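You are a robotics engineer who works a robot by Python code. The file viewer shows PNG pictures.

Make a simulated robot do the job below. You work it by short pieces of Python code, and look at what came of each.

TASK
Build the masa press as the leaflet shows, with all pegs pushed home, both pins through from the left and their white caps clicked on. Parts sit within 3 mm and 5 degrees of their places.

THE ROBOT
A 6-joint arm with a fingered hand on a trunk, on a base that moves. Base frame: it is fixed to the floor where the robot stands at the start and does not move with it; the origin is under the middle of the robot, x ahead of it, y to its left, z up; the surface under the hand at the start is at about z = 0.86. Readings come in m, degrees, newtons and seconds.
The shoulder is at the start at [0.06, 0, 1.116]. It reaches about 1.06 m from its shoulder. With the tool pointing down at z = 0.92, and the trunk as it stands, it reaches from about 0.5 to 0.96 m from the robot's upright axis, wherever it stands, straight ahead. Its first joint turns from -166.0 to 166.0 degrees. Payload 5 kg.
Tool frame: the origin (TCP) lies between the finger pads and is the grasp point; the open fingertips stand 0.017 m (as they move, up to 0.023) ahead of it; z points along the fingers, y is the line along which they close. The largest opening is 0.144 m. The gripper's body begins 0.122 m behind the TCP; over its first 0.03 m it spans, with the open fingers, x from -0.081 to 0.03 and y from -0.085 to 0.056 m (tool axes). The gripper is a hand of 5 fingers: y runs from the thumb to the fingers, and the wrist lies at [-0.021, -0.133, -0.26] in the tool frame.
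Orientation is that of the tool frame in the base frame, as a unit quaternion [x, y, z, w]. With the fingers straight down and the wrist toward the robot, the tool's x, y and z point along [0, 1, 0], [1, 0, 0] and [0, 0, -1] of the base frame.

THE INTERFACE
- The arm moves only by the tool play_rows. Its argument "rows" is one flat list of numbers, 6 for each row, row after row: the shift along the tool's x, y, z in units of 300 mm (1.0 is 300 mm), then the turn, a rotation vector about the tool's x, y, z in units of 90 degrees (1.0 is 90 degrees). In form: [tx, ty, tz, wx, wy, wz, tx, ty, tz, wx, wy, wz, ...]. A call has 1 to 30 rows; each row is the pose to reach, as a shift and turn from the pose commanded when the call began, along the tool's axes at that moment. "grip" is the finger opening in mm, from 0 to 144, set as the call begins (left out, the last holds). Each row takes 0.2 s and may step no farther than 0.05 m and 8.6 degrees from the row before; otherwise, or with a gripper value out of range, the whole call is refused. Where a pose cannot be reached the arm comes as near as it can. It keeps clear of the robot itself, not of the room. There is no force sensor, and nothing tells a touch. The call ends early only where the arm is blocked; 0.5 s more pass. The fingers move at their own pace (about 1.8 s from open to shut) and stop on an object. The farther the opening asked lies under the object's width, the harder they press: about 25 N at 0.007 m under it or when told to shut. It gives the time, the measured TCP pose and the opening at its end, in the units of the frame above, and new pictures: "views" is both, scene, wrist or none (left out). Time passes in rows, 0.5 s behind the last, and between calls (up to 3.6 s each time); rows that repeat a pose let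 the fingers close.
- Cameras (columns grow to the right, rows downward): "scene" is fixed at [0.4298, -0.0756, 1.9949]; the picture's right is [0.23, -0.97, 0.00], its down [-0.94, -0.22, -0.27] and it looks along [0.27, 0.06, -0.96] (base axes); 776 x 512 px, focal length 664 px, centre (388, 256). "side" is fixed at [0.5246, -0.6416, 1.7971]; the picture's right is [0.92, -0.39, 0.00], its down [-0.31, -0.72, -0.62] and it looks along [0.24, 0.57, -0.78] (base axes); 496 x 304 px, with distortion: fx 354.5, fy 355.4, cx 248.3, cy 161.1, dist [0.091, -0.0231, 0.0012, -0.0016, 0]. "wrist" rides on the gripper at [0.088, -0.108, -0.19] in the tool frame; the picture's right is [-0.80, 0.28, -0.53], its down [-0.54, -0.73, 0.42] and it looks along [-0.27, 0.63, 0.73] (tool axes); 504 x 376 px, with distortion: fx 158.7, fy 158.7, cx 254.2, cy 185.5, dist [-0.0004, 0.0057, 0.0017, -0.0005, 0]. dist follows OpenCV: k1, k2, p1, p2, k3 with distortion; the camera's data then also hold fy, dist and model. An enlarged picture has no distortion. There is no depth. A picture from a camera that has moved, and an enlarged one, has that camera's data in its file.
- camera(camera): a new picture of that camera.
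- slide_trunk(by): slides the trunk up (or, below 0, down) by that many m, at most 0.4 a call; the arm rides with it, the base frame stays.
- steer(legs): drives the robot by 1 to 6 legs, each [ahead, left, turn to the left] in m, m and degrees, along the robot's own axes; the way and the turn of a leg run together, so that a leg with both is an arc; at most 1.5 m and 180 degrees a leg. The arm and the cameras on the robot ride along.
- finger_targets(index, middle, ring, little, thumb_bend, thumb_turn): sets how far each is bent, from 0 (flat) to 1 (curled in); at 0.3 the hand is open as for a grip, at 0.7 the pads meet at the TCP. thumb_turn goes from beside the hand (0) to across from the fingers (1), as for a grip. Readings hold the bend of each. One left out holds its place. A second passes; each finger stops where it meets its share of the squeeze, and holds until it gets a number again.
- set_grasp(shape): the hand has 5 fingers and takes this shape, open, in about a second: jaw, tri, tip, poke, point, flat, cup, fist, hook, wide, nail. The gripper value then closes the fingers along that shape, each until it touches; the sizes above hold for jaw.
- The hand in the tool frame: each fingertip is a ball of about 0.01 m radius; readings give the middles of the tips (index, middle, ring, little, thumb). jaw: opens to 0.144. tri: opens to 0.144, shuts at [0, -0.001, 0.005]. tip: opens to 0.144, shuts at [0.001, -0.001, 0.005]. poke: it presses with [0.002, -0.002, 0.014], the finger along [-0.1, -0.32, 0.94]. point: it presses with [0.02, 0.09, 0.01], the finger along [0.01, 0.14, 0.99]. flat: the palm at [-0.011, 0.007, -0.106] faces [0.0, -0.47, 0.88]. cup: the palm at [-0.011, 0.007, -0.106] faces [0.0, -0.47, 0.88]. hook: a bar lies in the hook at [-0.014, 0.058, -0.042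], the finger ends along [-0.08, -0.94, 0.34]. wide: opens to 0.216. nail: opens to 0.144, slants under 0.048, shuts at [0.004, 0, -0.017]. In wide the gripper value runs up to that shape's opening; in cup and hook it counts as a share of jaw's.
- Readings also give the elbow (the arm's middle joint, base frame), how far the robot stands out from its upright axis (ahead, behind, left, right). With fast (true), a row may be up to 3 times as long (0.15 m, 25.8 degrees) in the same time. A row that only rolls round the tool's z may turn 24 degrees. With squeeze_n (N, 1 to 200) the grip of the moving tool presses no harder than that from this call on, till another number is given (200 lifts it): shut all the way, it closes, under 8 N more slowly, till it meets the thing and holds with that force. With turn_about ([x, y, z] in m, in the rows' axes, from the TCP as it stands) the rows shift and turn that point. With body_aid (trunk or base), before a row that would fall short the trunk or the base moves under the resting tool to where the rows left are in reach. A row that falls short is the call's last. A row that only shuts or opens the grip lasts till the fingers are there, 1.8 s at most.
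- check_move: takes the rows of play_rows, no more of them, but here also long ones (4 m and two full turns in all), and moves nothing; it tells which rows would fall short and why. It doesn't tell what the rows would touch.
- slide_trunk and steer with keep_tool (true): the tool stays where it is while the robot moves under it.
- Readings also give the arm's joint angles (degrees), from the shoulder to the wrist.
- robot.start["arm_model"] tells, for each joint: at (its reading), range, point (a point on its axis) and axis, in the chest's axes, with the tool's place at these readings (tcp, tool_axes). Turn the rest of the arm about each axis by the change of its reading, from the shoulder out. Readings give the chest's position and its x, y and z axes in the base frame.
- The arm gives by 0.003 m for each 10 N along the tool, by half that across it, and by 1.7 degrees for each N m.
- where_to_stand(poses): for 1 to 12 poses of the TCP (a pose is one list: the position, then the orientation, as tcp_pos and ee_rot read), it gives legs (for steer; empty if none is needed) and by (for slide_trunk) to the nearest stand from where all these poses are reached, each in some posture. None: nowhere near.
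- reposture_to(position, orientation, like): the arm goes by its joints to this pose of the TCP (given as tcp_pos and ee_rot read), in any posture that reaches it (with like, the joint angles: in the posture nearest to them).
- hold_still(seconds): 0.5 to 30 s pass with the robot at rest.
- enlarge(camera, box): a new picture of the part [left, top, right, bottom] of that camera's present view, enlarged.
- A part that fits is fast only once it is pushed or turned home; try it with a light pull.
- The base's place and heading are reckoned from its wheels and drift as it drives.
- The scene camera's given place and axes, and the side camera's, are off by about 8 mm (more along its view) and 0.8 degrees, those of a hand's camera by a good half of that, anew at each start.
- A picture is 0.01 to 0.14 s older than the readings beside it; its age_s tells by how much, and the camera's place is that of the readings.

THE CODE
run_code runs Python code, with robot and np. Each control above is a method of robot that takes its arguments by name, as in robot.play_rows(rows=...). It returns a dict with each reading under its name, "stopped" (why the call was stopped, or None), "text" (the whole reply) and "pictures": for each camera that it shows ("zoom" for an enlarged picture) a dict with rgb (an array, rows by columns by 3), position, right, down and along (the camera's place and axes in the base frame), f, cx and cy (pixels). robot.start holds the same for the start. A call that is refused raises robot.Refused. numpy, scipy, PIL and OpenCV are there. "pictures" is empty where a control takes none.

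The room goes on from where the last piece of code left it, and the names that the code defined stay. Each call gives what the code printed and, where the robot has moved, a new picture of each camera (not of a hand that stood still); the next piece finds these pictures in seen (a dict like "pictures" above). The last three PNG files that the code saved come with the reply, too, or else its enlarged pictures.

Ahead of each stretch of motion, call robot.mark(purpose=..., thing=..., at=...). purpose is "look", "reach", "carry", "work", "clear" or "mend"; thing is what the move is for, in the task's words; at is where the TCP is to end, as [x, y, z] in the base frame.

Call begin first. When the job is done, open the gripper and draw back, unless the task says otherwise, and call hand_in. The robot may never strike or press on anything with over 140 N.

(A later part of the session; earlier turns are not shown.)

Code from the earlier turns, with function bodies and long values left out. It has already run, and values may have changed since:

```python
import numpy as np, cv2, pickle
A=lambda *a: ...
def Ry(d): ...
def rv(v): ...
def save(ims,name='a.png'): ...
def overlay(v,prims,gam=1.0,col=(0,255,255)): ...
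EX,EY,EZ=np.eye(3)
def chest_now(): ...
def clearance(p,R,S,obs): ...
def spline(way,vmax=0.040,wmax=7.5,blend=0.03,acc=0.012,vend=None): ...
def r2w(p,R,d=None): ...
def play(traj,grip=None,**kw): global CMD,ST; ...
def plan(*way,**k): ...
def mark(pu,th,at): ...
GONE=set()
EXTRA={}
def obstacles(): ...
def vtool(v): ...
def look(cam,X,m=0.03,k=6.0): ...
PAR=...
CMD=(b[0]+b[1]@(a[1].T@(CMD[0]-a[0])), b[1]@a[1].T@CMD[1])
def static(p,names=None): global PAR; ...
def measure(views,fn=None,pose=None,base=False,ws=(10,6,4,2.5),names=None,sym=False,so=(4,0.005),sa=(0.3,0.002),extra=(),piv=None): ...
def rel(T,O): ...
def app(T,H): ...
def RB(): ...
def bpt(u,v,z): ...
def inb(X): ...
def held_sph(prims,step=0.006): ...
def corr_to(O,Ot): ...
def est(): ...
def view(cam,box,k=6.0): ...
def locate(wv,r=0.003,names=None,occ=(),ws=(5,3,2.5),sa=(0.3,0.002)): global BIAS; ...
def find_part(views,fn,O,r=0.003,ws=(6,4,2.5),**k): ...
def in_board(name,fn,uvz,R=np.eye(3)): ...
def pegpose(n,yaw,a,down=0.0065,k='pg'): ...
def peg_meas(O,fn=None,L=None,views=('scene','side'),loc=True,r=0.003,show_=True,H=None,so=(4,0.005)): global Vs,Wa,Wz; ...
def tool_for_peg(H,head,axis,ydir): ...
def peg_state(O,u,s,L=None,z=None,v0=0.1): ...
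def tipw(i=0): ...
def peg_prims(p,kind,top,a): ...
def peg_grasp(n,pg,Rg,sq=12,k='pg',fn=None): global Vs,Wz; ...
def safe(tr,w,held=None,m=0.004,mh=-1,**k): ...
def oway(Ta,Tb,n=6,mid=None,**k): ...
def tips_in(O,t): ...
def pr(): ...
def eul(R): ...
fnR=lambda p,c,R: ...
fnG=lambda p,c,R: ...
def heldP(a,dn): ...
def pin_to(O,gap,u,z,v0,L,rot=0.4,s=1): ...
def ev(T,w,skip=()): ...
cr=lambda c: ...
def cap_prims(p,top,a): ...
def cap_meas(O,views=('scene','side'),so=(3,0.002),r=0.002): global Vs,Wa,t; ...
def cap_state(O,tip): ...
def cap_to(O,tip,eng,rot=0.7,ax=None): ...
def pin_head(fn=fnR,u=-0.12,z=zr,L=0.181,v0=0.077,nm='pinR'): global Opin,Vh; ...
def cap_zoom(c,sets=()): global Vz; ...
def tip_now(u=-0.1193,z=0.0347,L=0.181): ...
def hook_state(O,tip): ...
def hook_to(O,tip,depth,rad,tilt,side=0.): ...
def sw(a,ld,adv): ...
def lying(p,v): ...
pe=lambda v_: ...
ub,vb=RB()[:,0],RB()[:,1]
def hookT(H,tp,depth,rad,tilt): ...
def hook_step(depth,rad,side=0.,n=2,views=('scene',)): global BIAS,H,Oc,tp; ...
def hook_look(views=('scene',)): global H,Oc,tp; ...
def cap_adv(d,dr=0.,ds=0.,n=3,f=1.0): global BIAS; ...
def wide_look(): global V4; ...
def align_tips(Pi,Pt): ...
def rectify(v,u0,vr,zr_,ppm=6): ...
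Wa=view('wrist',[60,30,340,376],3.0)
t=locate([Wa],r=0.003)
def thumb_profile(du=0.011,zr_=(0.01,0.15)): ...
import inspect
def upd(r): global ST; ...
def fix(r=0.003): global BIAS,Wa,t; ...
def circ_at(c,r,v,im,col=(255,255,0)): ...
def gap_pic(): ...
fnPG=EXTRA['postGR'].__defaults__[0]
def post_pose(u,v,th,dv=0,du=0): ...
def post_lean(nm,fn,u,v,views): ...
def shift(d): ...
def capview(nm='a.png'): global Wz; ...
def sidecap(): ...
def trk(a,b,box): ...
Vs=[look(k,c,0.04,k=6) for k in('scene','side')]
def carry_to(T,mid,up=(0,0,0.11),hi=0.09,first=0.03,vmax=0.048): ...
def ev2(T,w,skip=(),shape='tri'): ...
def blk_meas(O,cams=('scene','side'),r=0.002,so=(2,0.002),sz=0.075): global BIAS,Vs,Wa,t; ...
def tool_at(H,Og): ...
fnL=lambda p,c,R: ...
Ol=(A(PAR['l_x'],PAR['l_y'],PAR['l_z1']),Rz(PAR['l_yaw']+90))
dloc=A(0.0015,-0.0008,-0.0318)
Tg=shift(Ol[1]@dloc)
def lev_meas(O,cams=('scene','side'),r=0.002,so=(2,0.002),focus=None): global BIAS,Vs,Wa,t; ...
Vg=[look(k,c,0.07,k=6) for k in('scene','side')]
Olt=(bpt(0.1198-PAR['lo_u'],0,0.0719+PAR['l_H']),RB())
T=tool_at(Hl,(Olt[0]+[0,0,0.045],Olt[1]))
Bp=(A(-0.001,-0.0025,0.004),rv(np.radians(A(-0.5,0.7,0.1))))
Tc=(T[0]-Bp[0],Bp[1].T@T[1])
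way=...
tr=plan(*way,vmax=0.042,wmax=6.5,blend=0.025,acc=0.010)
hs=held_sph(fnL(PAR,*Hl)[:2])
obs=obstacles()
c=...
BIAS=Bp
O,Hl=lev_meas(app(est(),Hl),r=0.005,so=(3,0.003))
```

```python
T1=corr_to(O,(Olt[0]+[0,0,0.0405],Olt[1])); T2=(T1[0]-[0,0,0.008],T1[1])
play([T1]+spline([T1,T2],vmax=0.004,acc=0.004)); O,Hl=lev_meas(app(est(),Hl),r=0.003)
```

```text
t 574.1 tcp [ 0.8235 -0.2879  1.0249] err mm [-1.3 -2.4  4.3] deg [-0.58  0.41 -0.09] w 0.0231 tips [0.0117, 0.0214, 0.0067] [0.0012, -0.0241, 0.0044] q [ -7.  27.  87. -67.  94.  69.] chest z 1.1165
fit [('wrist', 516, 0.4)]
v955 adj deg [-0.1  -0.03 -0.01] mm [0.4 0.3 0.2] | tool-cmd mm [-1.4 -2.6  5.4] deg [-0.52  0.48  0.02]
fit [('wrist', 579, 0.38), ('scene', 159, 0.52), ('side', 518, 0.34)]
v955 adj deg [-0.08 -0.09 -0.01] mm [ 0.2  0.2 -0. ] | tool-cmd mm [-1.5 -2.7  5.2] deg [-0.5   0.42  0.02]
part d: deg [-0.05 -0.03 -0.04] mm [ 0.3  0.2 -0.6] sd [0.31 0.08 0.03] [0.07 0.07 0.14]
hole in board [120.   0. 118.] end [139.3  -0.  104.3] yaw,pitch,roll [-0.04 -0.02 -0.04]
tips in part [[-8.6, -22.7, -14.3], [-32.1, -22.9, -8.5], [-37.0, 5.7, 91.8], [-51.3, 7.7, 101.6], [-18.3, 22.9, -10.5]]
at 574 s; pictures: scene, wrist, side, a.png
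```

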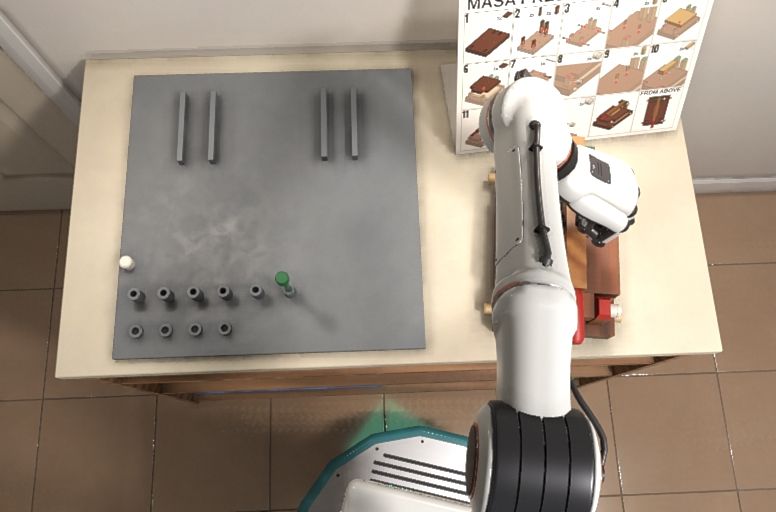

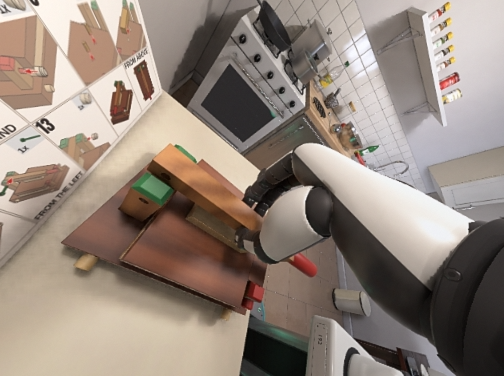

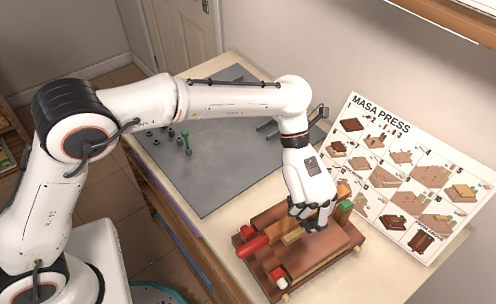

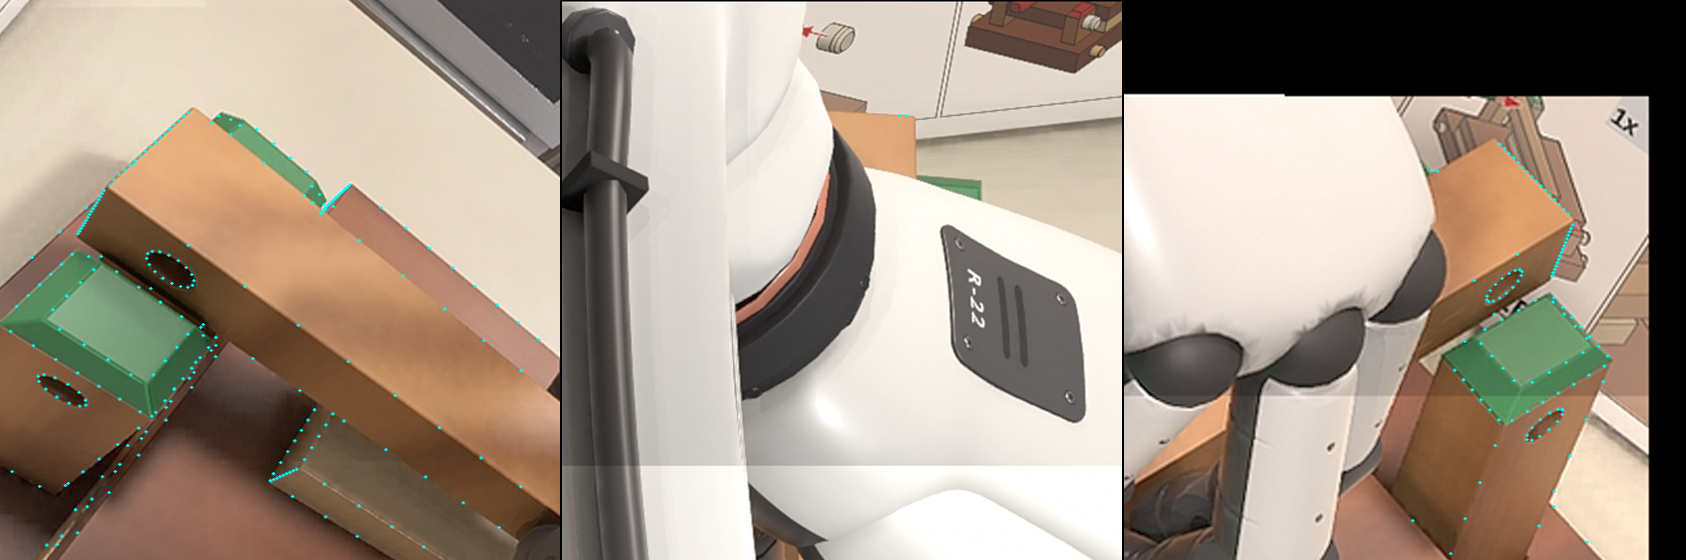

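```python
T2=shift(A(0,0,-0.029)); mark('carry','lever',T2[0]-[0,0,0.003])
play(spline([CMD,T2],vmax=0.007,acc=0.004)); O,Hl=lev_meas(app(est(),Hl),r=0.003)
```

```text
t 575.6 tcp [ 0.8246 -0.2882  0.9937] err mm [-0.2 -2.7  2.1] deg [-0.47  0.42 -0.1 ] w 0.0237 tips [0.0129, 0.0204, 0.0063] [-0.0001, -0.0248, 0.0041] q [ -7.  28.  89. -66.  90.  72.] chest z 1.1165
fit [('wrist', 495, 0.4)]
v958 adj deg [-0.05  0.04 -0.01] mm [ 0.3 -0.2 -1.4] | tool-cmd mm [-1.3 -2.9  3.8] deg [-0.56  0.47  0.01]
fit [('wrist', 545, 0.37), ('scene', 193, 0.53), ('side', 518, 0.33)]
v958 adj deg [-0.04  0.01 -0.01] mm [ 0.2 -0.3 -1.5] | tool-cmd mm [-1.4 -2.9  3.7] deg [-0.54  0.44  0.01]
part d: deg [-0.25 -0.55  0.14] mm [-0.2  0.4 -0.5] sd [0.38 0.09 0.05] [0.07 0.08 0.16]
hole in board [119.9   0.3  88.5] end [139.2   0.2  75. ] yaw,pitch,roll [ 0.1  -0.52 -0.38]
tips in part [[-7.1, -22.0, -14.4], [-31.3, -21.9, -7.3], [-35.8, 5.0, 92.0], [-50.0, 6.9, 101.9], [-19.1, 23.3, -9.8]]
at 576 s; pictures: scene, wrist, side, a.png
```

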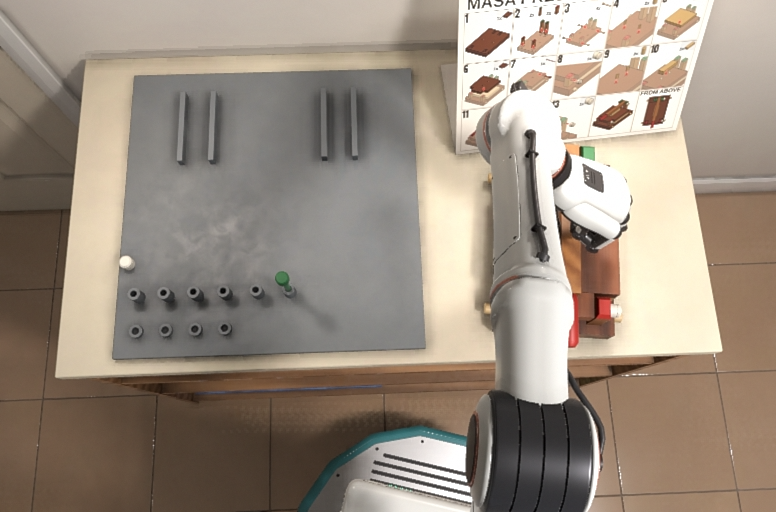

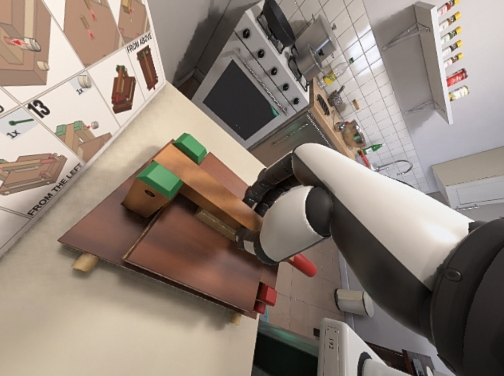

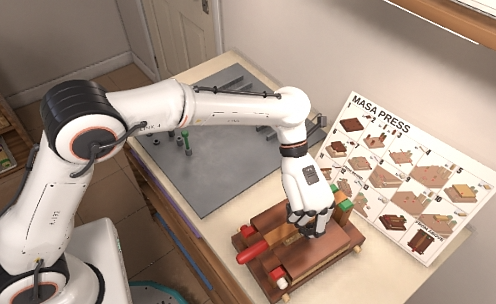

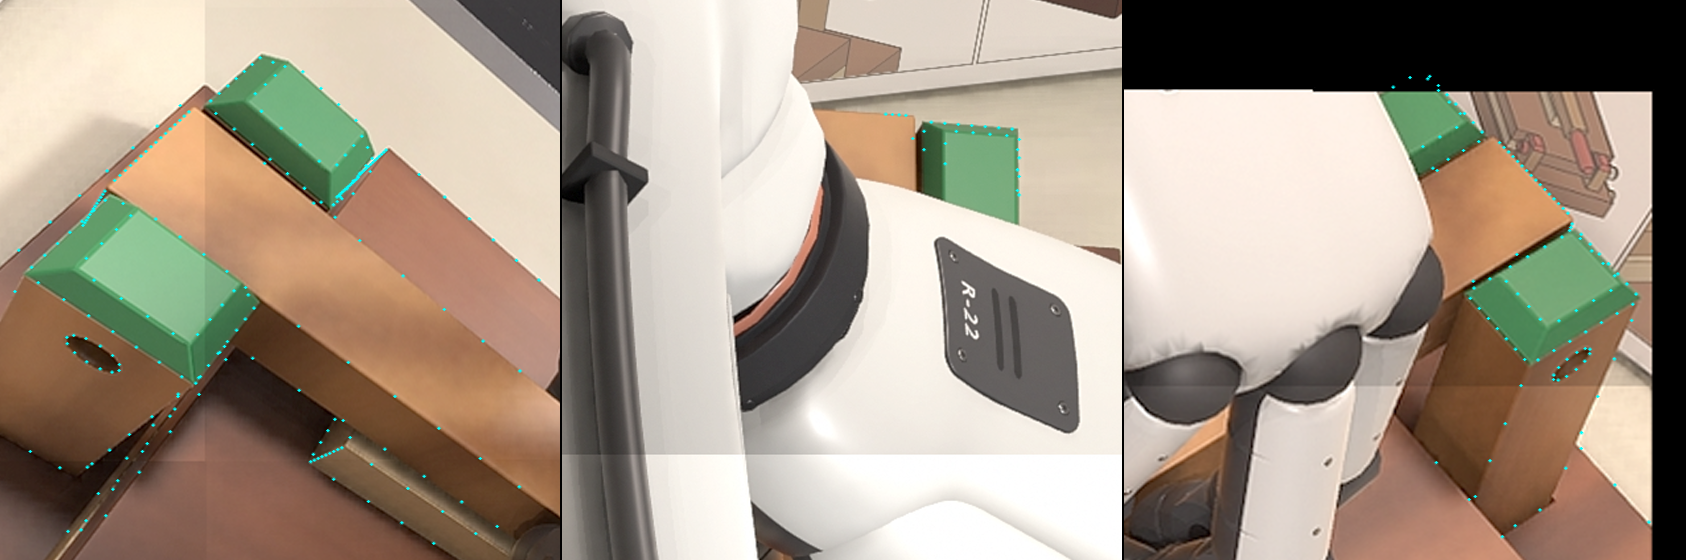

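```python
play([shift(A(0,0,-0.0018)),shift(A(0,0,-0.0035))]); O,Hl=lev_meas(app(est(),Hl),r=0.002)
hl=inb(O[0]+O[1]@A(PAR['lo_u'],0,-PAR['lo_d']))
if abs(hl[0]-0.1198)<0.0008 and hl[2]<0.087:
    mark('clear','lever',CMD[0]+[0,0,0.06]); play([CMD,CMD],grip=44); O,Hl=lev_meas(O,r=0.002)
```

```text
t 576.2 tcp [ 0.8242 -0.2877  0.9941] err mm [-0.6 -2.2  6. ] deg [-0.68  0.29  0.03] w 0.0238 tips [0.0129, 0.0204, 0.0063] [-0.0001, -0.0248, 0.0041] q [ -7.  28.  89. -66.  90.  73.] chest z 1.1166
fit [('wrist', 504, 0.44)]
v961 adj deg [-0.01 -0.01  0.03] mm [0.3 0.3 2.3] | tool-cmd mm [-1.  -2.7  6. ] deg [-0.55  0.43  0.04]
coarse [0.3 0.3 1.7]
fit [('wrist', 547, 0.39), ('scene', 196, 0.53), ('side', 525, 0.36)]
v961 adj deg [ 0.01 -0.05  0.02] mm [0.2 0.2 2.2] | tool-cmd mm [-1.1 -2.7  5.9] deg [-0.53  0.39  0.04]
part d: deg [0.29 0.61 0.07] mm [-0.  -0.1  0.7] sd [0.4  0.09 0.05] [0.07 0.08 0.16]
hole in board [120.1   0.6  86.2] end [139.4   0.7  72.5] yaw,pitch,roll [0.17 0.03 0.  ]
tips in part [[-7.1, -22.0, -14.3], [-31.4, -21.9, -7.5], [-36.8, 5.6, 91.6], [-51.1, 7.7, 101.4], [-19.1, 23.3, -10.2]]
t 578.5 tcp [ 0.8226 -0.2882  0.9914] err mm [-2.2 -2.7  3.3] deg [-0.57  0.41  0.02] w 0.0443 tips [0.0133, 0.0318, 0.0051] [0.0003, -0.0335, 0.0031] q [ -7.  28.  89. -66.  90.  73.] chest z 1.1165
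fit [('wrist', 499, 0.4)]
v964 adj deg [-0.04  0.08 -0.  ] mm [-0.3  0.3 -1.2] | tool-cmd mm [-1.4 -2.4  4.7] deg [-0.57  0.47  0.04]
fit [('wrist', 544, 0.37), ('scene', 195, 0.52), ('side', 517, 0.34)]
v964 adj deg [-0.03  0.04 -0.  ] mm [-0.4  0.3 -1.3] | tool-cmd mm [-1.5 -2.4  4.6] deg [-0.56  0.43  0.03]
part d: deg [ 0.06 -0.03  0.05] mm [-0.   0.  -0.3] sd [0.35 0.08 0.05] [0.07 0.07 0.15]
hole in board [120.1   0.8  86.3] end [139.4   0.9  72.6] yaw,pitch,roll [ 0.23 -0.    0.06]
tips in part [[-7.0, -33.1, -14.3], [-32.5, -33.3, -9.9], [-39.7, 9.9, 75.6], [-52.0, 12.8, 89.2], [-18.7, 32.4, -10.7]]
at 579 s; pictures: scene, wrist, side, a.png
```

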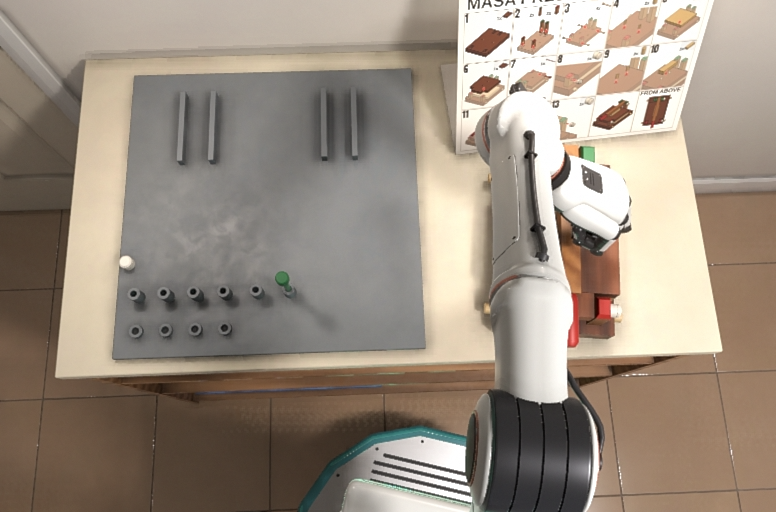

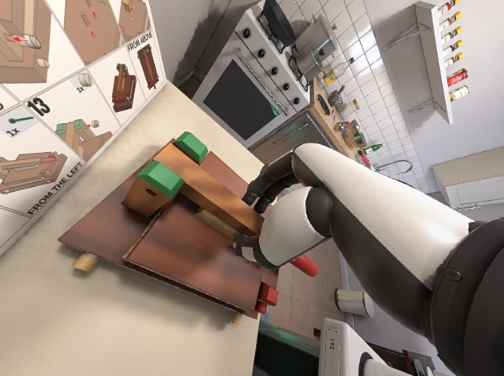

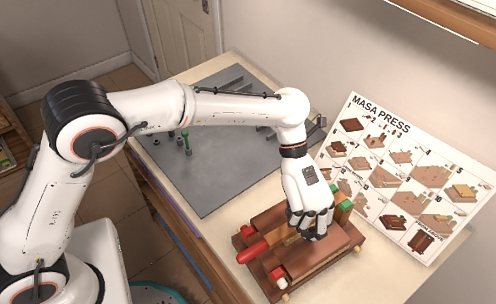

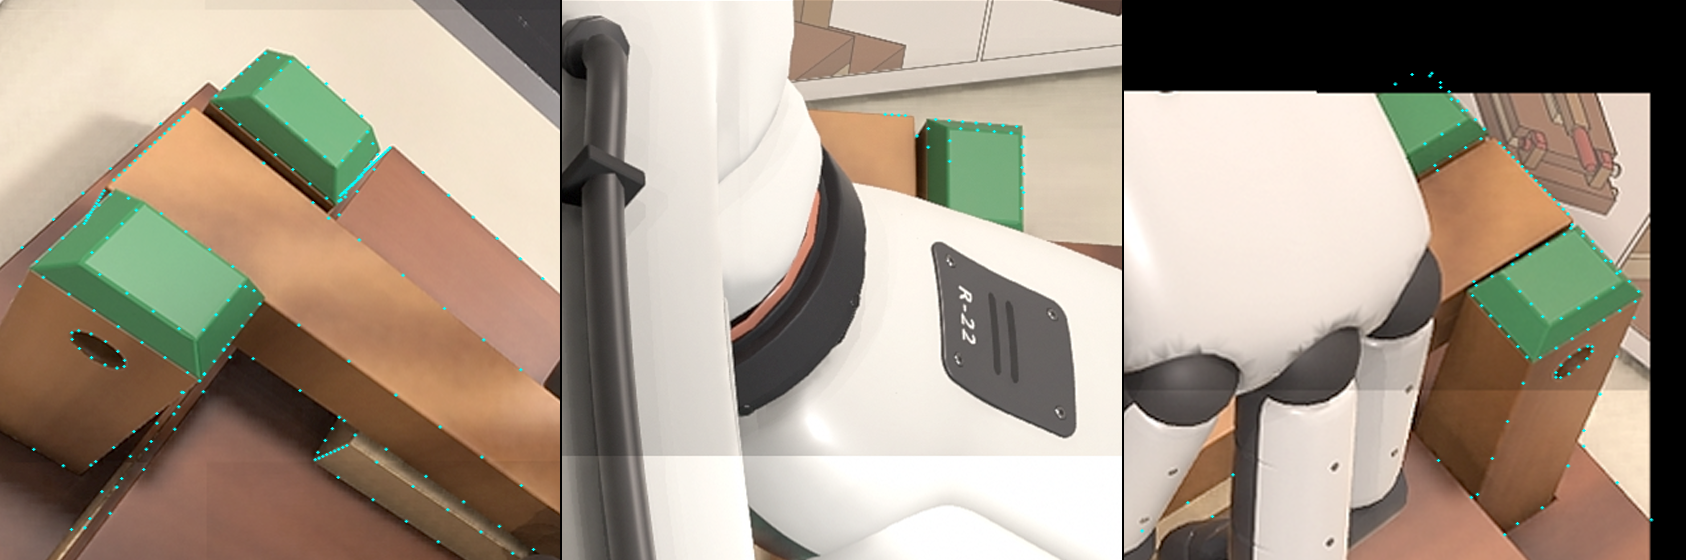

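```python
Olb=O; in_board('levB',fnL,inb(O[0]),RB().T@O[1])
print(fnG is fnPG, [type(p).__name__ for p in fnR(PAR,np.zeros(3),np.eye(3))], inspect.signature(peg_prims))
```

```text
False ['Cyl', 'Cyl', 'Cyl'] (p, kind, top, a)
at 579 s; pictures: none, as the robot has not moved
```

```python
ch=r2w(*chest_now()); zg=0.0863; ug=0.1198; Lg=PAR['gp_L']; hG=bpt(ug,0.040,zg)
for a in(-50,-35,-20,0,20):
    Hh=heldP(a,0.005)
    for pitch in(-30,0,20,45):
        T=tool_for_peg(Hh,hG+vb*0.020,-vb,RB()@Ry(pitch)@EX); T0=(T[0]+vb*0.1,T[1])
        print('a',a,'pitch',pitch,ev(T,0.022),'|',ev(T0,0.022)[:32])
for a in(-50,-35,-20):
    for yaw in(-110,-85,-60,-30,0):
        print('pick',a,yaw,ev(pegpose('gpin',yaw,a,0.005,'gp'),0.04,skip=('gpin',)))
```

```text
a -50 pitch -30 m38 [-15  26 118  67 -59 -47] ok hand postGL 5 arm dpB 136 | m42 [-27  28 114  82 -66 -51] ok
a -50 pitch 0 m57 [-14  27  99 -84  42  37] ok hand postGL 6 arm dpB 219 | m61 [-24  30  95 -83  52  36] ok
a -50 pitch 20 m76 [-14  37  78 -60  61  -8] ok hand postGL 5 arm leaflet 215 | m71 [-22  40  74 -62  69  -5] ok
a -50 pitch 45 m33 [-13  62  36 -63 104 -52] ok hand postGL 5 arm leaflet 120 | m20 [-20  69  23 -69 117 -55] ok
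a -35 pitch -30 m45 [-21  34 112  83 -78 -53] ok hand postGL 5 arm mat 136 | m51 [-32  38 106  96 -83 -56] ok
a -35 pitch 0 m58 [ -19   32   99 -102   57   39] ok hand postGL 6 arm dpB 205 | m64 [-29  36  93 -98  67  35] ok
a -35 pitch 20 m74 [-18  38  83 -78  64   0] ok hand postGL 6 arm leaflet 214 | m74 [-27  42  76 -78  73  -1] ok
a -35 pitch 45 m51 [-17  55  53 -70  91 -44] ok hand postGL 5 arm leaflet 139 | m40 [-25  60  43 -73 102 -46] ok
a -20 pitch -30 m54 [-24  45 103  95 -95 -55] ok hand postGL 5 arm mat 85 | m58 [ -34   48   96  106 -101  -
a -20 pitch 0 m59 [ -23   39   97  104  -73 -103] ok hand postGL 6 arm gpin 151 | m52 [ -32   43   90 -111   81   
a -20 pitch 20 m67 [-22  41  87 -97  70   5] ok hand postGL 5 arm gpin 197 | m70 [-31  46  79 -94  79   1] ok
a -20 pitch 45 m65 [-21  50  67 -80  82 -37] ok hand postGL 5 arm leaflet 169 | m55 [-29  56  57 -81  93 -40] ok
a 0 pitch -30 m45 [ -25   59   88  107 -118  -57] ok hand table -32 arm mat 8 | m40 [ -34   63   79  116 -123  -
a 0 pitch 0 m62 [-25  50  93 101 -93 -97] ok hand mat 1 arm mat 77 | m52 [ -34   54   85  112  -99 -1
a 0 pitch 20 m44 [ -25   47   92 -119   81    8] ok hand postGL 5 arm gpin 120 | m49 [ -34   51   83 -114   89   
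a 0 pitch 45 m65 [-24  47  83 -99  76 -26] ok hand postGL 5 arm mat 164 | m67 [-32  52  74 -96  86 -31] ok
a 20 pitch -30 m23 [ -23   75   70  115 -141  -57] ok hand table -90 arm table -61 | m18 [ -32   79   60  123 -145  -
a 20 pitch 0 m50 [ -25   62   88  100 -113  -93] ok hand table -51 arm mat -14 | m46 [ -34   65   80  109 -117  -
a 20 pitch 20 m61 [ -25   53   95   96  -96 -117] ok hand mat -9 arm mat 34 | m57 [ -34   57   87  106 -100 -1
a 20 pitch 45 m41 [ -25   46   97 -123   77  -16] ok hand postGL 5 arm mat 99 | m48 [ -34   50   89 -116   84  -
pick -50 -110 m25 [-67  42  87 -81 120 167] ok hand holders 65 arm holders 184
pick -50 -85 m10 [-70  29 110 153 -95  52] ok hand holders 64 arm mat 209
pick -50 -60 m26 [-69  16 130 123 -72  44] ok hand holders 64 arm table 227
pick -50 -30 m10 [-54   4 147  70 -46  47] ok hand holders 65 arm table 229
pick -50 0 m10 [ -29    5  146  144   37 -112] ok hand holders 65 arm mat 207
pick -35 -110 m37 [-62  38  85 -71 117 154] ok hand holders 65 arm holders 221
pick -35 -85 m35 [-66  26 105 -73  94 156] ok hand holders 64 arm holders 245
pick -35 -60 m33 [-65  14 123 -80  71 158] ok hand holders 64 arm mat 259
pick -35 -30 m18 [-55   2 138 103 -40   3] ok hand holders 65 arm mat 264
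pick -35 0 m15 [-36   0 141  -1 -12  55] ok hand holders 65 arm mat 253
pick -20 -110 m45 [-57  37  81 -64 118 139] ok hand holders 65 arm holders 253
pick -20 -85 m56 [-60  27  97 -65  98 136] ok hand holders 64 arm holders 262
pick -20 -60 m44 [-61  17 112 -68  77 132] ok hand holders 65 arm holders 279
pick -20 -30 m30 [-56   6 127 133 -49 -30] ok hand holders 65 arm mat 289
pick -20 0 m23 [-44   1 133 120 -16 -66] ok hand holders 65 arm mat 286
at 579 s; pictures: none, as the robot has not moved
```

```python
Tu=shift(A(-0.015,0.02,0.095))
tr=spline([CMD,shift(A(0,0,0.04)),Tu],vmax=0.035,acc=0.012,blend=0.02)
mark('clear','lever',Tu[0]); play(tr); upd(robot.set_grasp(shape='tip'))
pg,Rg=pegpose('gpin',-72,-35,0.0042,'gp')
way=oway(CMD,(pg+[0.0,-0.01,0.075],Rg),mid=(0.73,-0.08,1.10),qb=A(-66,20,114,-76,82,157))[1:]+[(pg+[0,0,0.022],Rg)]
tr=plan(*way,vmax=0.048,wmax=8.2,blend=0.025); r=safe(tr,0.042,m=0.003)
mark('reach','green pin',pg); play(tr,grip=42,squeeze_n=200); BIAS=(np.zeros(3),np.eye(3)); fix(0.006)
c=A(PAR['gpin_x'],PAR['gpin_y'],PAR['gp_z']); print('tips - pin top',[np.round((tipw(i)-c)*1000,1) for i in(0,4)])
save([overlay(look(k,c,0.05,k=6).around(c,0.04,450),static(PAR),0.8) for k in('wrist','side','scene')],'a.png')
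```

```text
t 580.1 tcp [ 0.808  -0.2672  1.0877] err mm [-1.8 -1.7  4.6] deg [-0.68  0.29  0.03] w 0.0443 tips [0.0133, 0.0318, 0.0051] [0.0003, -0.0335, 0.0031] q [ -9.  22.  85. -70. 103.  62.] chest z 1.1165
bend [0.31, 0.92, 0.95, 0.96, 0.32, 0.97] w 0.1326 stopped None
tips tool [[2.3, 79.2, 5.4], [-12.8, -4.3, -63.6], [-36.3, -9.8, -77.4], [-51.0, -12.4, -88.5], [-0.3, -81.5, 2.8]]
tips board [[-15.2, -58.0, 183.1], [-16.5, 26.3, 252.8], [-37.0, 32.1, 270.7], [-49.3, 35.0, 284.3], [-16.4, 102.8, 184.3]] sep 160.7
rows 14 | hand [('gpin', 17, 13)] | held [] | ik bad [] | q end [-66.  18. 114. -76.  84. 154.] max dq [7. 4. 5. 1. 2. 9.] min|q5| 84.0
t 584.8 tcp [0.641  0.1396 0.9993] err mm [-0.8 -1.5  1.1] deg [-0.55  0.28  0.01] w 0.0403 tips [0.0011, 0.0301, 0.0062] [0.0004, -0.0321, 0.0042] q [-66.  17. 114. -76.  84. 153.] chest z 1.1158
fit [('wrist', 771, 0.31)]
v967 adj deg [-0.57  0.19  0.01] mm [-1.9 -1.4  0.7] | tool-cmd mm [-1.9 -1.4  0.7] deg [-0.57  0.19  0.01]
tips board [[-108.1, 421.5, 94.9], [-165.7, 448.6, 146.7], [-191.2, 449.8, 143.4], [-210.2, 449.1, 142.8], [-119.3, 482.8, 95.6]] bias [-1.9 -1.4  0.7]
tips - pin top [array([  9.1, -30.2,  18.4]), array([-11.8,  28.4,  19.1])]
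at 585 s; pictures: scene, wrist, side, a.png
```

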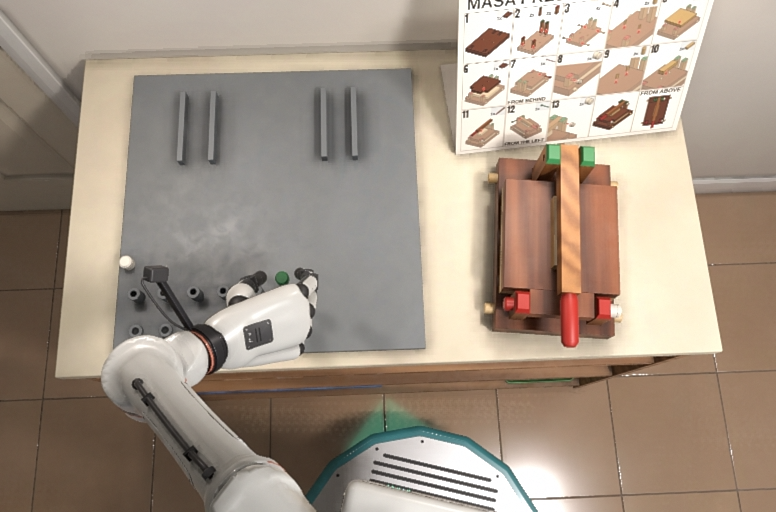

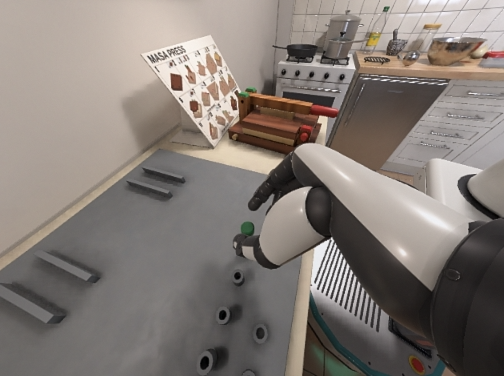

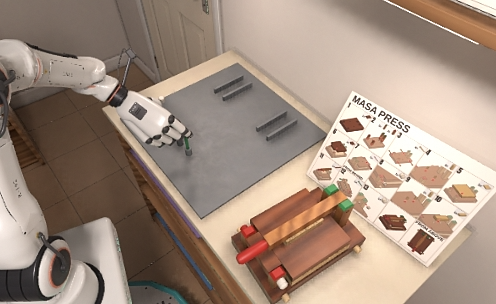

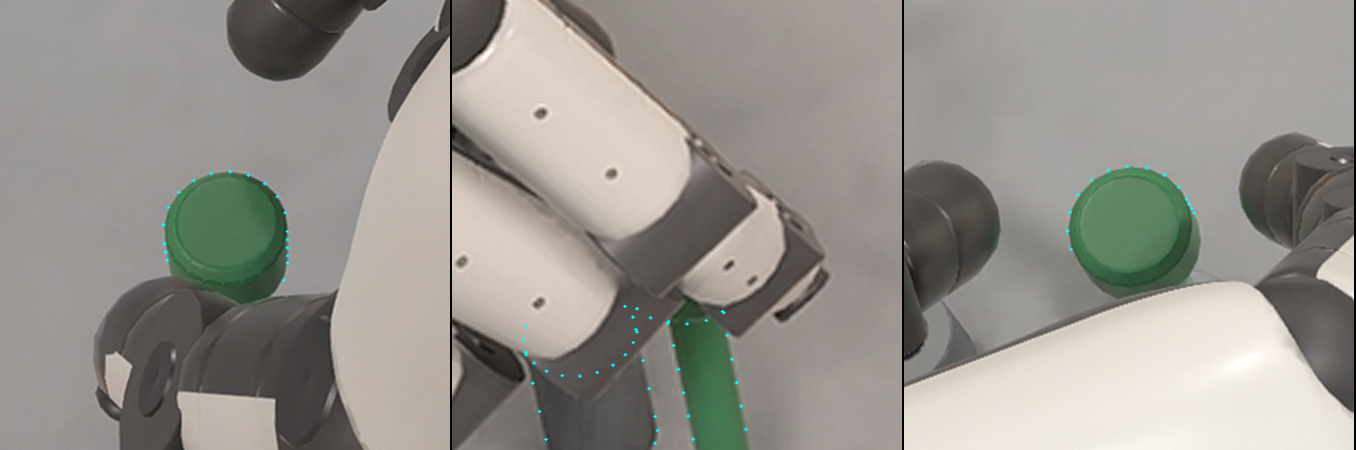

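```python
zh=Rg[:,2]*A(1,1,0)
O,Hg=peg_grasp('gpin',pg-zh*0.002,Rg,sq=13,k='gp',fn=fnG)
```

```text
t 585.9 tcp [0.6419 0.1387 0.9755] err mm [-0.8 -3.4 -0. ] deg [-0.55  0.28  0.01] w 0.0403 tips [0.0011, 0.0301, 0.0062] [0.0004, -0.0321, 0.0042] q [-66.  20. 115. -76.  82. 156.] chest z 1.1158
t 587.2 tcp [0.6418 0.1388 0.9756] err mm [-0.9 -3.3  0.1] deg [-0.55  0.28  0.01] w 0.0171 tips [0.0027, 0.016, 0.0055] [-0.0002, -0.0213, 0.0041] q [-66.  20. 115. -76.  82. 156.] chest z 1.1157
fit [('wrist', 432, 0.37), ('wrist', 10, 0.47)]
v971 adj deg [-0.3   0.13 -0.05] mm [ 0.9 -0.4 -1.1] | tool-cmd mm [-1.1 -1.8 -0.4] deg [-0.87  0.31 -0.04]
fit [('wrist', 447, 0.36), ('wrist', 24, 0.31), ('scene', 19, 0.26), ('side', 67, 0.18)]
v971 adj deg [-0.28  0.17 -0.05] mm [ 0.9 -0.4 -0.8] | tool-cmd mm [-1.  -1.7 -0.2] deg [-0.85  0.36 -0.04]
part d: deg [-0.12 -0.02  0.  ] mm [ 0.2  0.7 -0.6] sd [1.08 0.28 1.5 ] [0.15 0.16 0.41]
axis [-0.5652 -0.0101  0.8249] tips below the top mm [3.2, 4.1] off axis [1.7, -1.5]
at 587 s; pictures: scene, wrist, side, a.png
```

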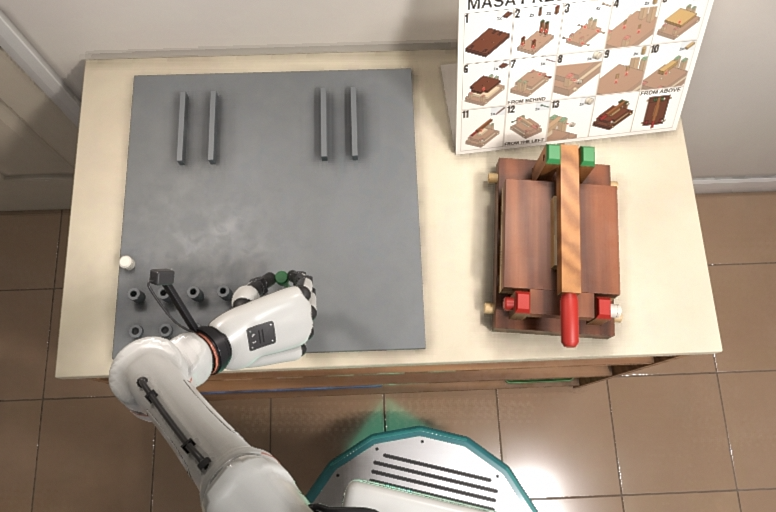

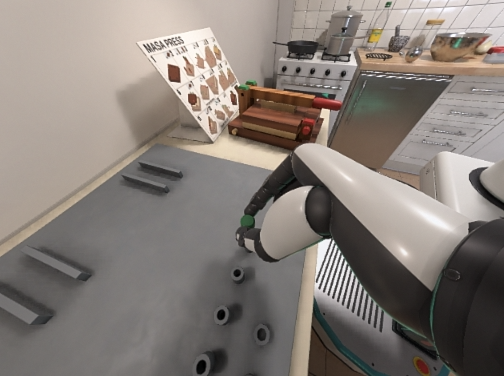

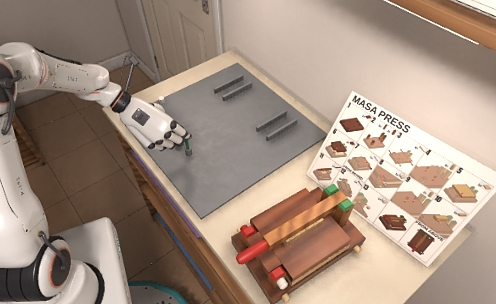

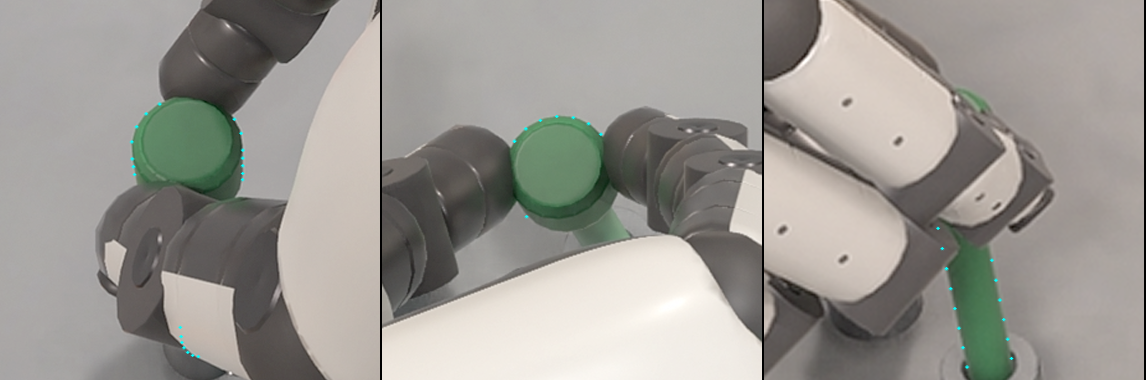

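```python
T=tool_for_peg(Hg,hG+vb*(Lg+0.010),-vb,RB()@Ry(12)@EX); Bp=(A(-0.001,-0.002,0.001),rv(np.radians(A(-0.6,0.5,0))))
Tc=(T[0]-Bp[0],Bp[1].T@T[1])
way=[shift(A(0,0,0.04))]+oway(shift(A(0.02,0,0.075)),(Tc[0]+vb*0.03+[0,0,0.025],Tc[1]),mid=(0.79,0.07,1.075),qb=A(-27,40,80,-85,70,12))+[(Tc[0]+vb*0.015,Tc[1]),Tc]
tr=plan(*way,vmax=0.045,wmax=8.0,blend=0.02); r=safe(tr,0.022,held=held_sph(fnG(PAR,*Hg)),m=0.003)
mark('carry','green pin',Tc[0]); play(tr); BIAS=Bp
O,Hg=peg_meas(app(est(),Hg),fnG,Lg,H=Hg); peg_state(O,ug,1,Lg,zg,0.040)
```

```text
rows 22 | hand [] | held [('holders', -12, 0), ('mat', 3, 0), ('postGL', 12, 21), ('table', 14, 0)] | ik bad [] | q end [-28.  39.  84. -85.  68.  14.] max dq [ 3.  2.  3.  1.  2. 11.] min|q5| 68.0
t 592.7 tcp [ 0.9229 -0.1138  0.9906] err mm [-1.7 -2.6  2.4] deg [-0.74  0.35 -0.04] w 0.0162 tips [0.001, 0.016, 0.0057] [0.0009, -0.0208, 0.0038] q [-28.  38.  85. -86.  68.  14.] chest z 1.1167
fit [('wrist', 291, 0.4), ('wrist', 71, 0.53)]
v975 adj deg [-0.2  -0.15 -0.05] mm [0.3 0.3 1.3] | tool-cmd mm [-0.7 -1.7  2.3] deg [-0.8   0.35 -0.05]
coarse (np.float64(1.5), 0, array([-0.    ,  0.0015, -0.    ]))
fit [('wrist', 311, 0.42), ('wrist', 91, 0.52), ('scene', 219, 0.5), ('side', 140, 0.31)]
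v975 adj deg [-0.27 -0.18 -0.02] mm [0.3 0.2 1.1] | tool-cmd mm [-0.7 -1.8  2.1] deg [-0.87  0.32 -0.03]
part d: deg [-1.35 -0.21 -0.74] mm [ 0.5  0.  -0.7] sd [0.61 3.95 0.13] [0.17 0.09 0.26]
in tool: head [ 4.4 -1.   0.6] axis [-0.5594 -0.0279  0.8284] a -34.0
tip du,gap,dz mm [-0.9 11.8  0.8] | head du,out,dz [  1.2 117.8   0.6] | axis deg u,z [-1.1  0.1]
at 593 s; pictures: scene, wrist, side, a.png
```

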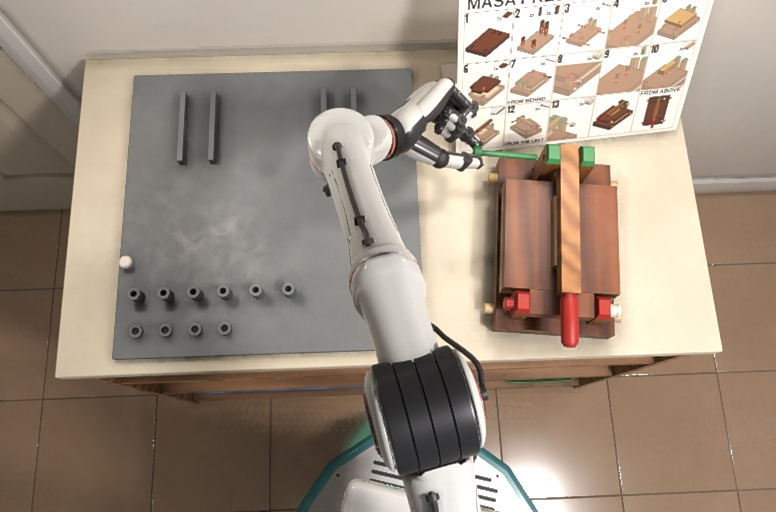

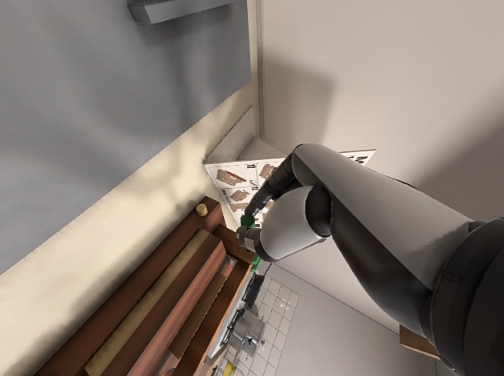

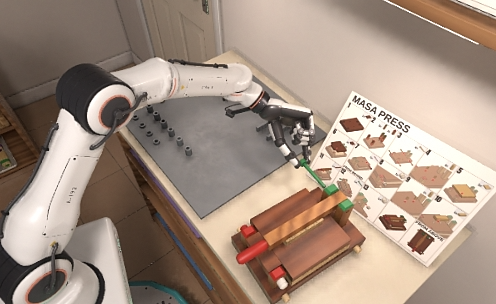

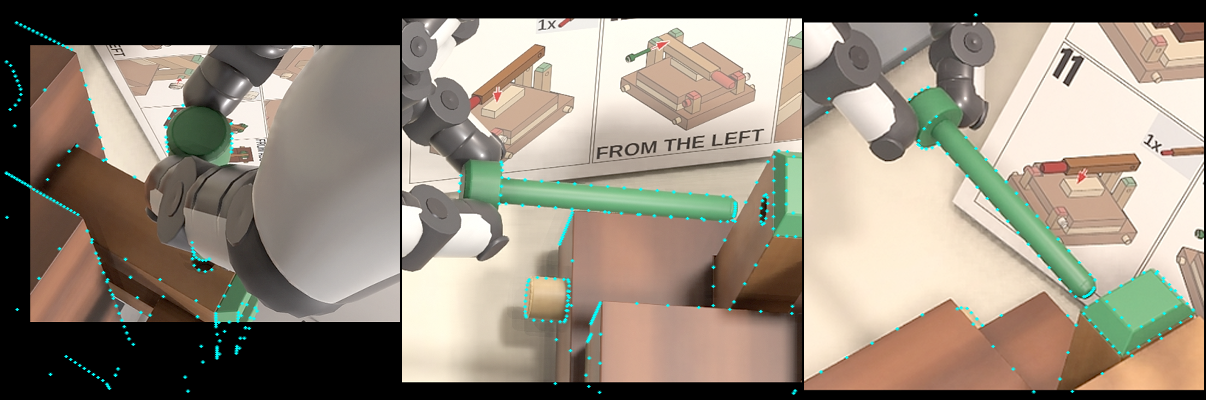

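```python
T1=pin_to(O,0.002,ug,zg,0.040,Lg); mark('carry','green pin',T1[0]); play(spline([CMD,T1],vmax=0.005,acc=0.004))
O,Hg=peg_meas(app(est(),Hg),fnG,Lg,H=Hg,r=0.002); peg_state(O,ug,1,Lg,zg,0.040)
def holeview(O,c):
    vs=[look(k,c,0.025,k=6) for k in('wrist','scene','side')]
    save([overlay(v.around(c,0.016,450),static(PAR)+fnG(PAR,*O),0.6) for v in vs]+[(255*(vs[0].around(c,0.016,450).rgb/255.)**0.6).astype(np.uint8)],'b.png')
holeview(O,hG+vb*0.003)
```

```text
t 593.8 tcp [ 0.9223 -0.1247  0.9887] err mm [-2.6 -3.7  1.1] deg [-0.6   0.15 -0.13] w 0.0162 tips [0.001, 0.016, 0.0057] [0.0009, -0.0208, 0.0038] q [-27.  37.  87. -86.  66.  15.] chest z 1.1167
fit [('wrist', 285, 0.39), ('wrist', 59, 0.7)]
v979 adj deg [ 0.01 -0.23  0.04] mm [ 1.  -1.   0.2] | tool-cmd mm [ 0.3 -2.7  2.5] deg [-0.79  0.12 -0.01]
coarse (np.float64(0.0), 0, array([0.    , 0.    , 0.0005]))
fit [('wrist', 308, 0.39), ('wrist', 80, 0.62), ('scene', 231, 0.46), ('side', 139, 0.31)]
v979 adj deg [ 0.01 -0.21  0.03] mm [ 1.  -0.9  0.2] | tool-cmd mm [ 0.3 -2.5  2.5] deg [-0.79  0.13 -0.02]
part d: deg [0.3  0.05 0.27] mm [-0.3 -0.1 -0.2] sd [0.67 3.95 0.11] [0.14 0.09 0.22]
in tool: head [ 4.1 -1.4  0.6] axis [-0.5561 -0.0221  0.8308] a -33.8
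tip du,gap,dz mm [1.  0.9 0.1] | head du,out,dz [  0.5 106.9   0.7] | axis deg u,z [ 0.3 -0.4]
at 594 s; pictures: scene, wrist, side, a.png, b.png
```

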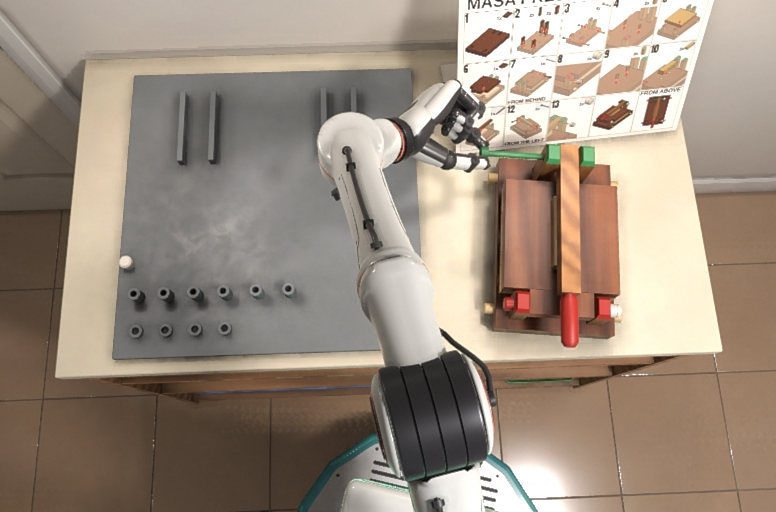

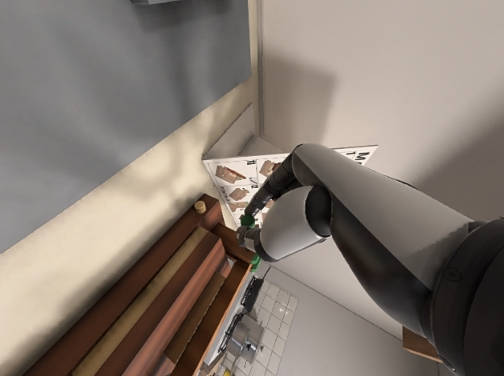

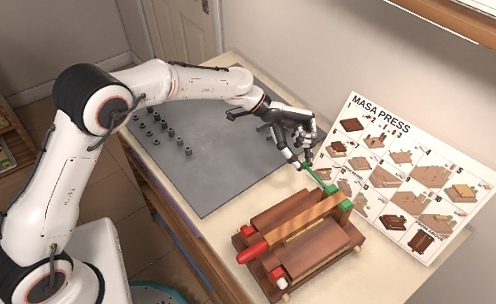

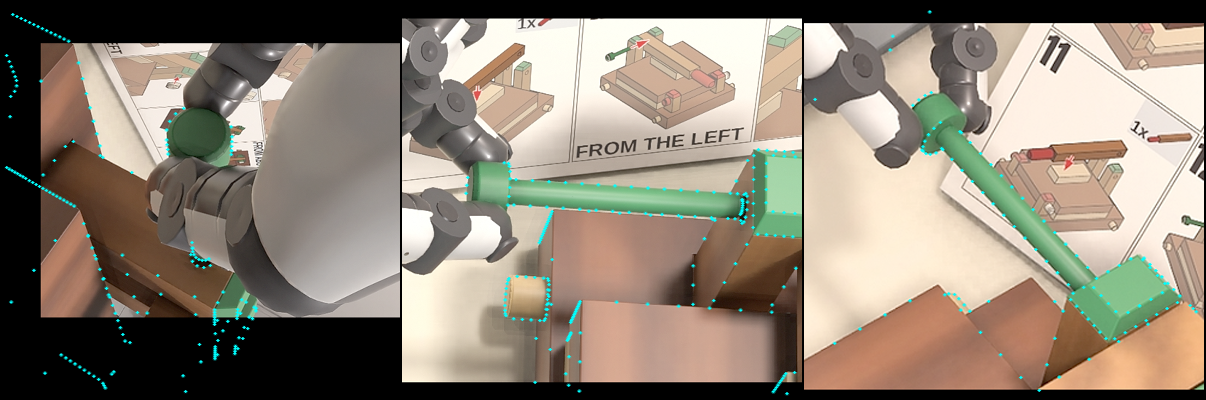

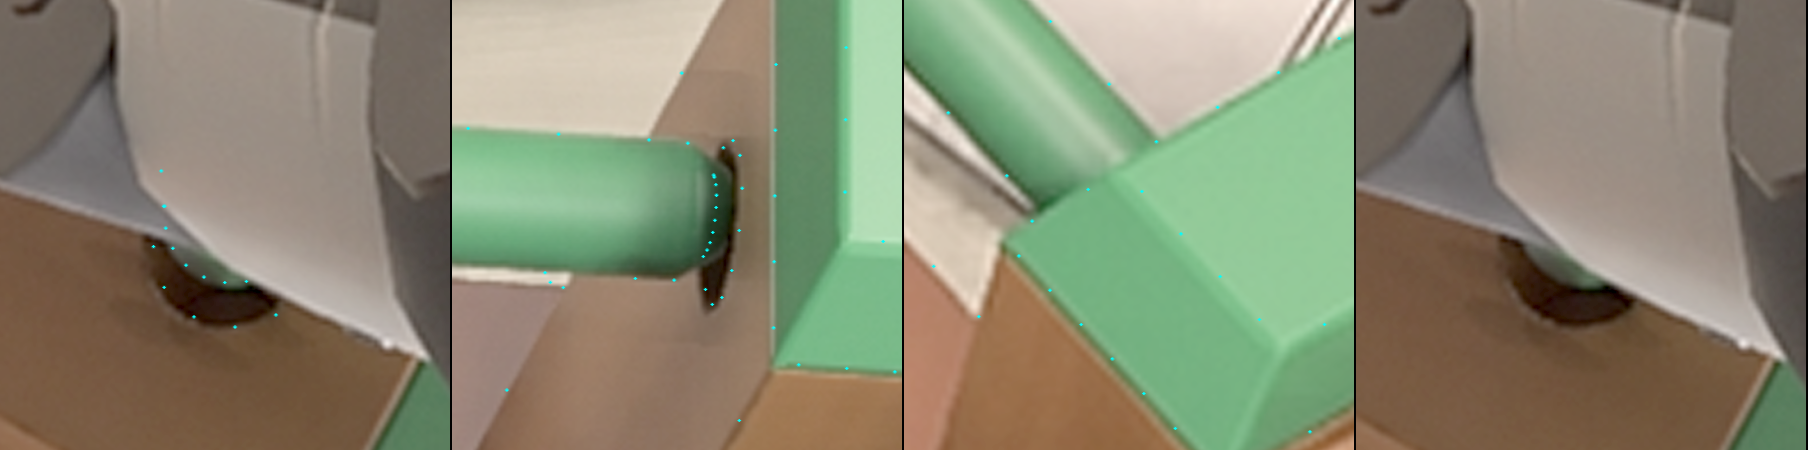

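```python
T1=shift(-ub*0.0008-EZ*0.0003); T2=(T1[0]-vb*0.034,T1[1])
mark('work','green pin',T1[0]-vb*0.088); play([T1]+spline([T1,T2],vmax=0.005,acc=0.002))
O,Hg=peg_meas(app(est(),Hg),fnG,Lg,H=Hg,r=0.002); peg_state(O,ug,1,Lg,zg,0.040)
def top_look(nm='b.png',extra=()):
    c=bpt(0.12,0,0.09); vs=[look(k,c,0.08,k=6) for k in('scene','side')]
    save([overlay(v.around(c,0.07,640),static(PAR)+list(extra),0.8) for v in vs],nm)
top_look()
```

```text
t 596.0 tcp [ 0.9287 -0.159   0.9889] err mm [-0.9 -4.3  1.6] deg [-0.68  0.21 -0.16] w 0.0162 tips [0.001, 0.016, 0.0057] [0.0009, -0.0208, 0.0038] q [-24.  36.  89. -87.  62.  16.] chest z 1.1166
fit [('wrist', 259, 0.37), ('wrist', 57, 0.68)]
v986 adj deg [-0.09  0.22 -0.08] mm [-1.   0.6  0.4] | tool-cmd mm [-0.7 -2.   2.9] deg [-0.88  0.34 -0.09]
coarse (np.float64(-1.5), 0, array([-0.0005, -0.0005,  0.    ]))
fit [('wrist', 274, 0.38), ('wrist', 71, 0.64), ('scene', 256, 0.45), ('side', 164, 0.33)]
v986 adj deg [-0.1   0.23 -0.09] mm [-1.   0.7  0.4] | tool-cmd mm [-0.7 -2.   2.9] deg [-0.89  0.35 -0.11]
part d: deg [ 1.17  0.19 -0.39] mm [0.6 0.1 0.1] sd [0.91 3.94 0.37] [0.2  0.11 0.26]
in tool: head [ 3.8 -1.4  1. ] axis [-0.5598 -0.0242  0.8283] a -34.1
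tip du,gap,dz mm [ -1.  -32.9   0.8] | head du,out,dz [-1.2 73.1  0.8] | axis deg u,z [ 0.1 -0. ]
at 596 s; pictures: scene, wrist, side, a.png, b.png
```

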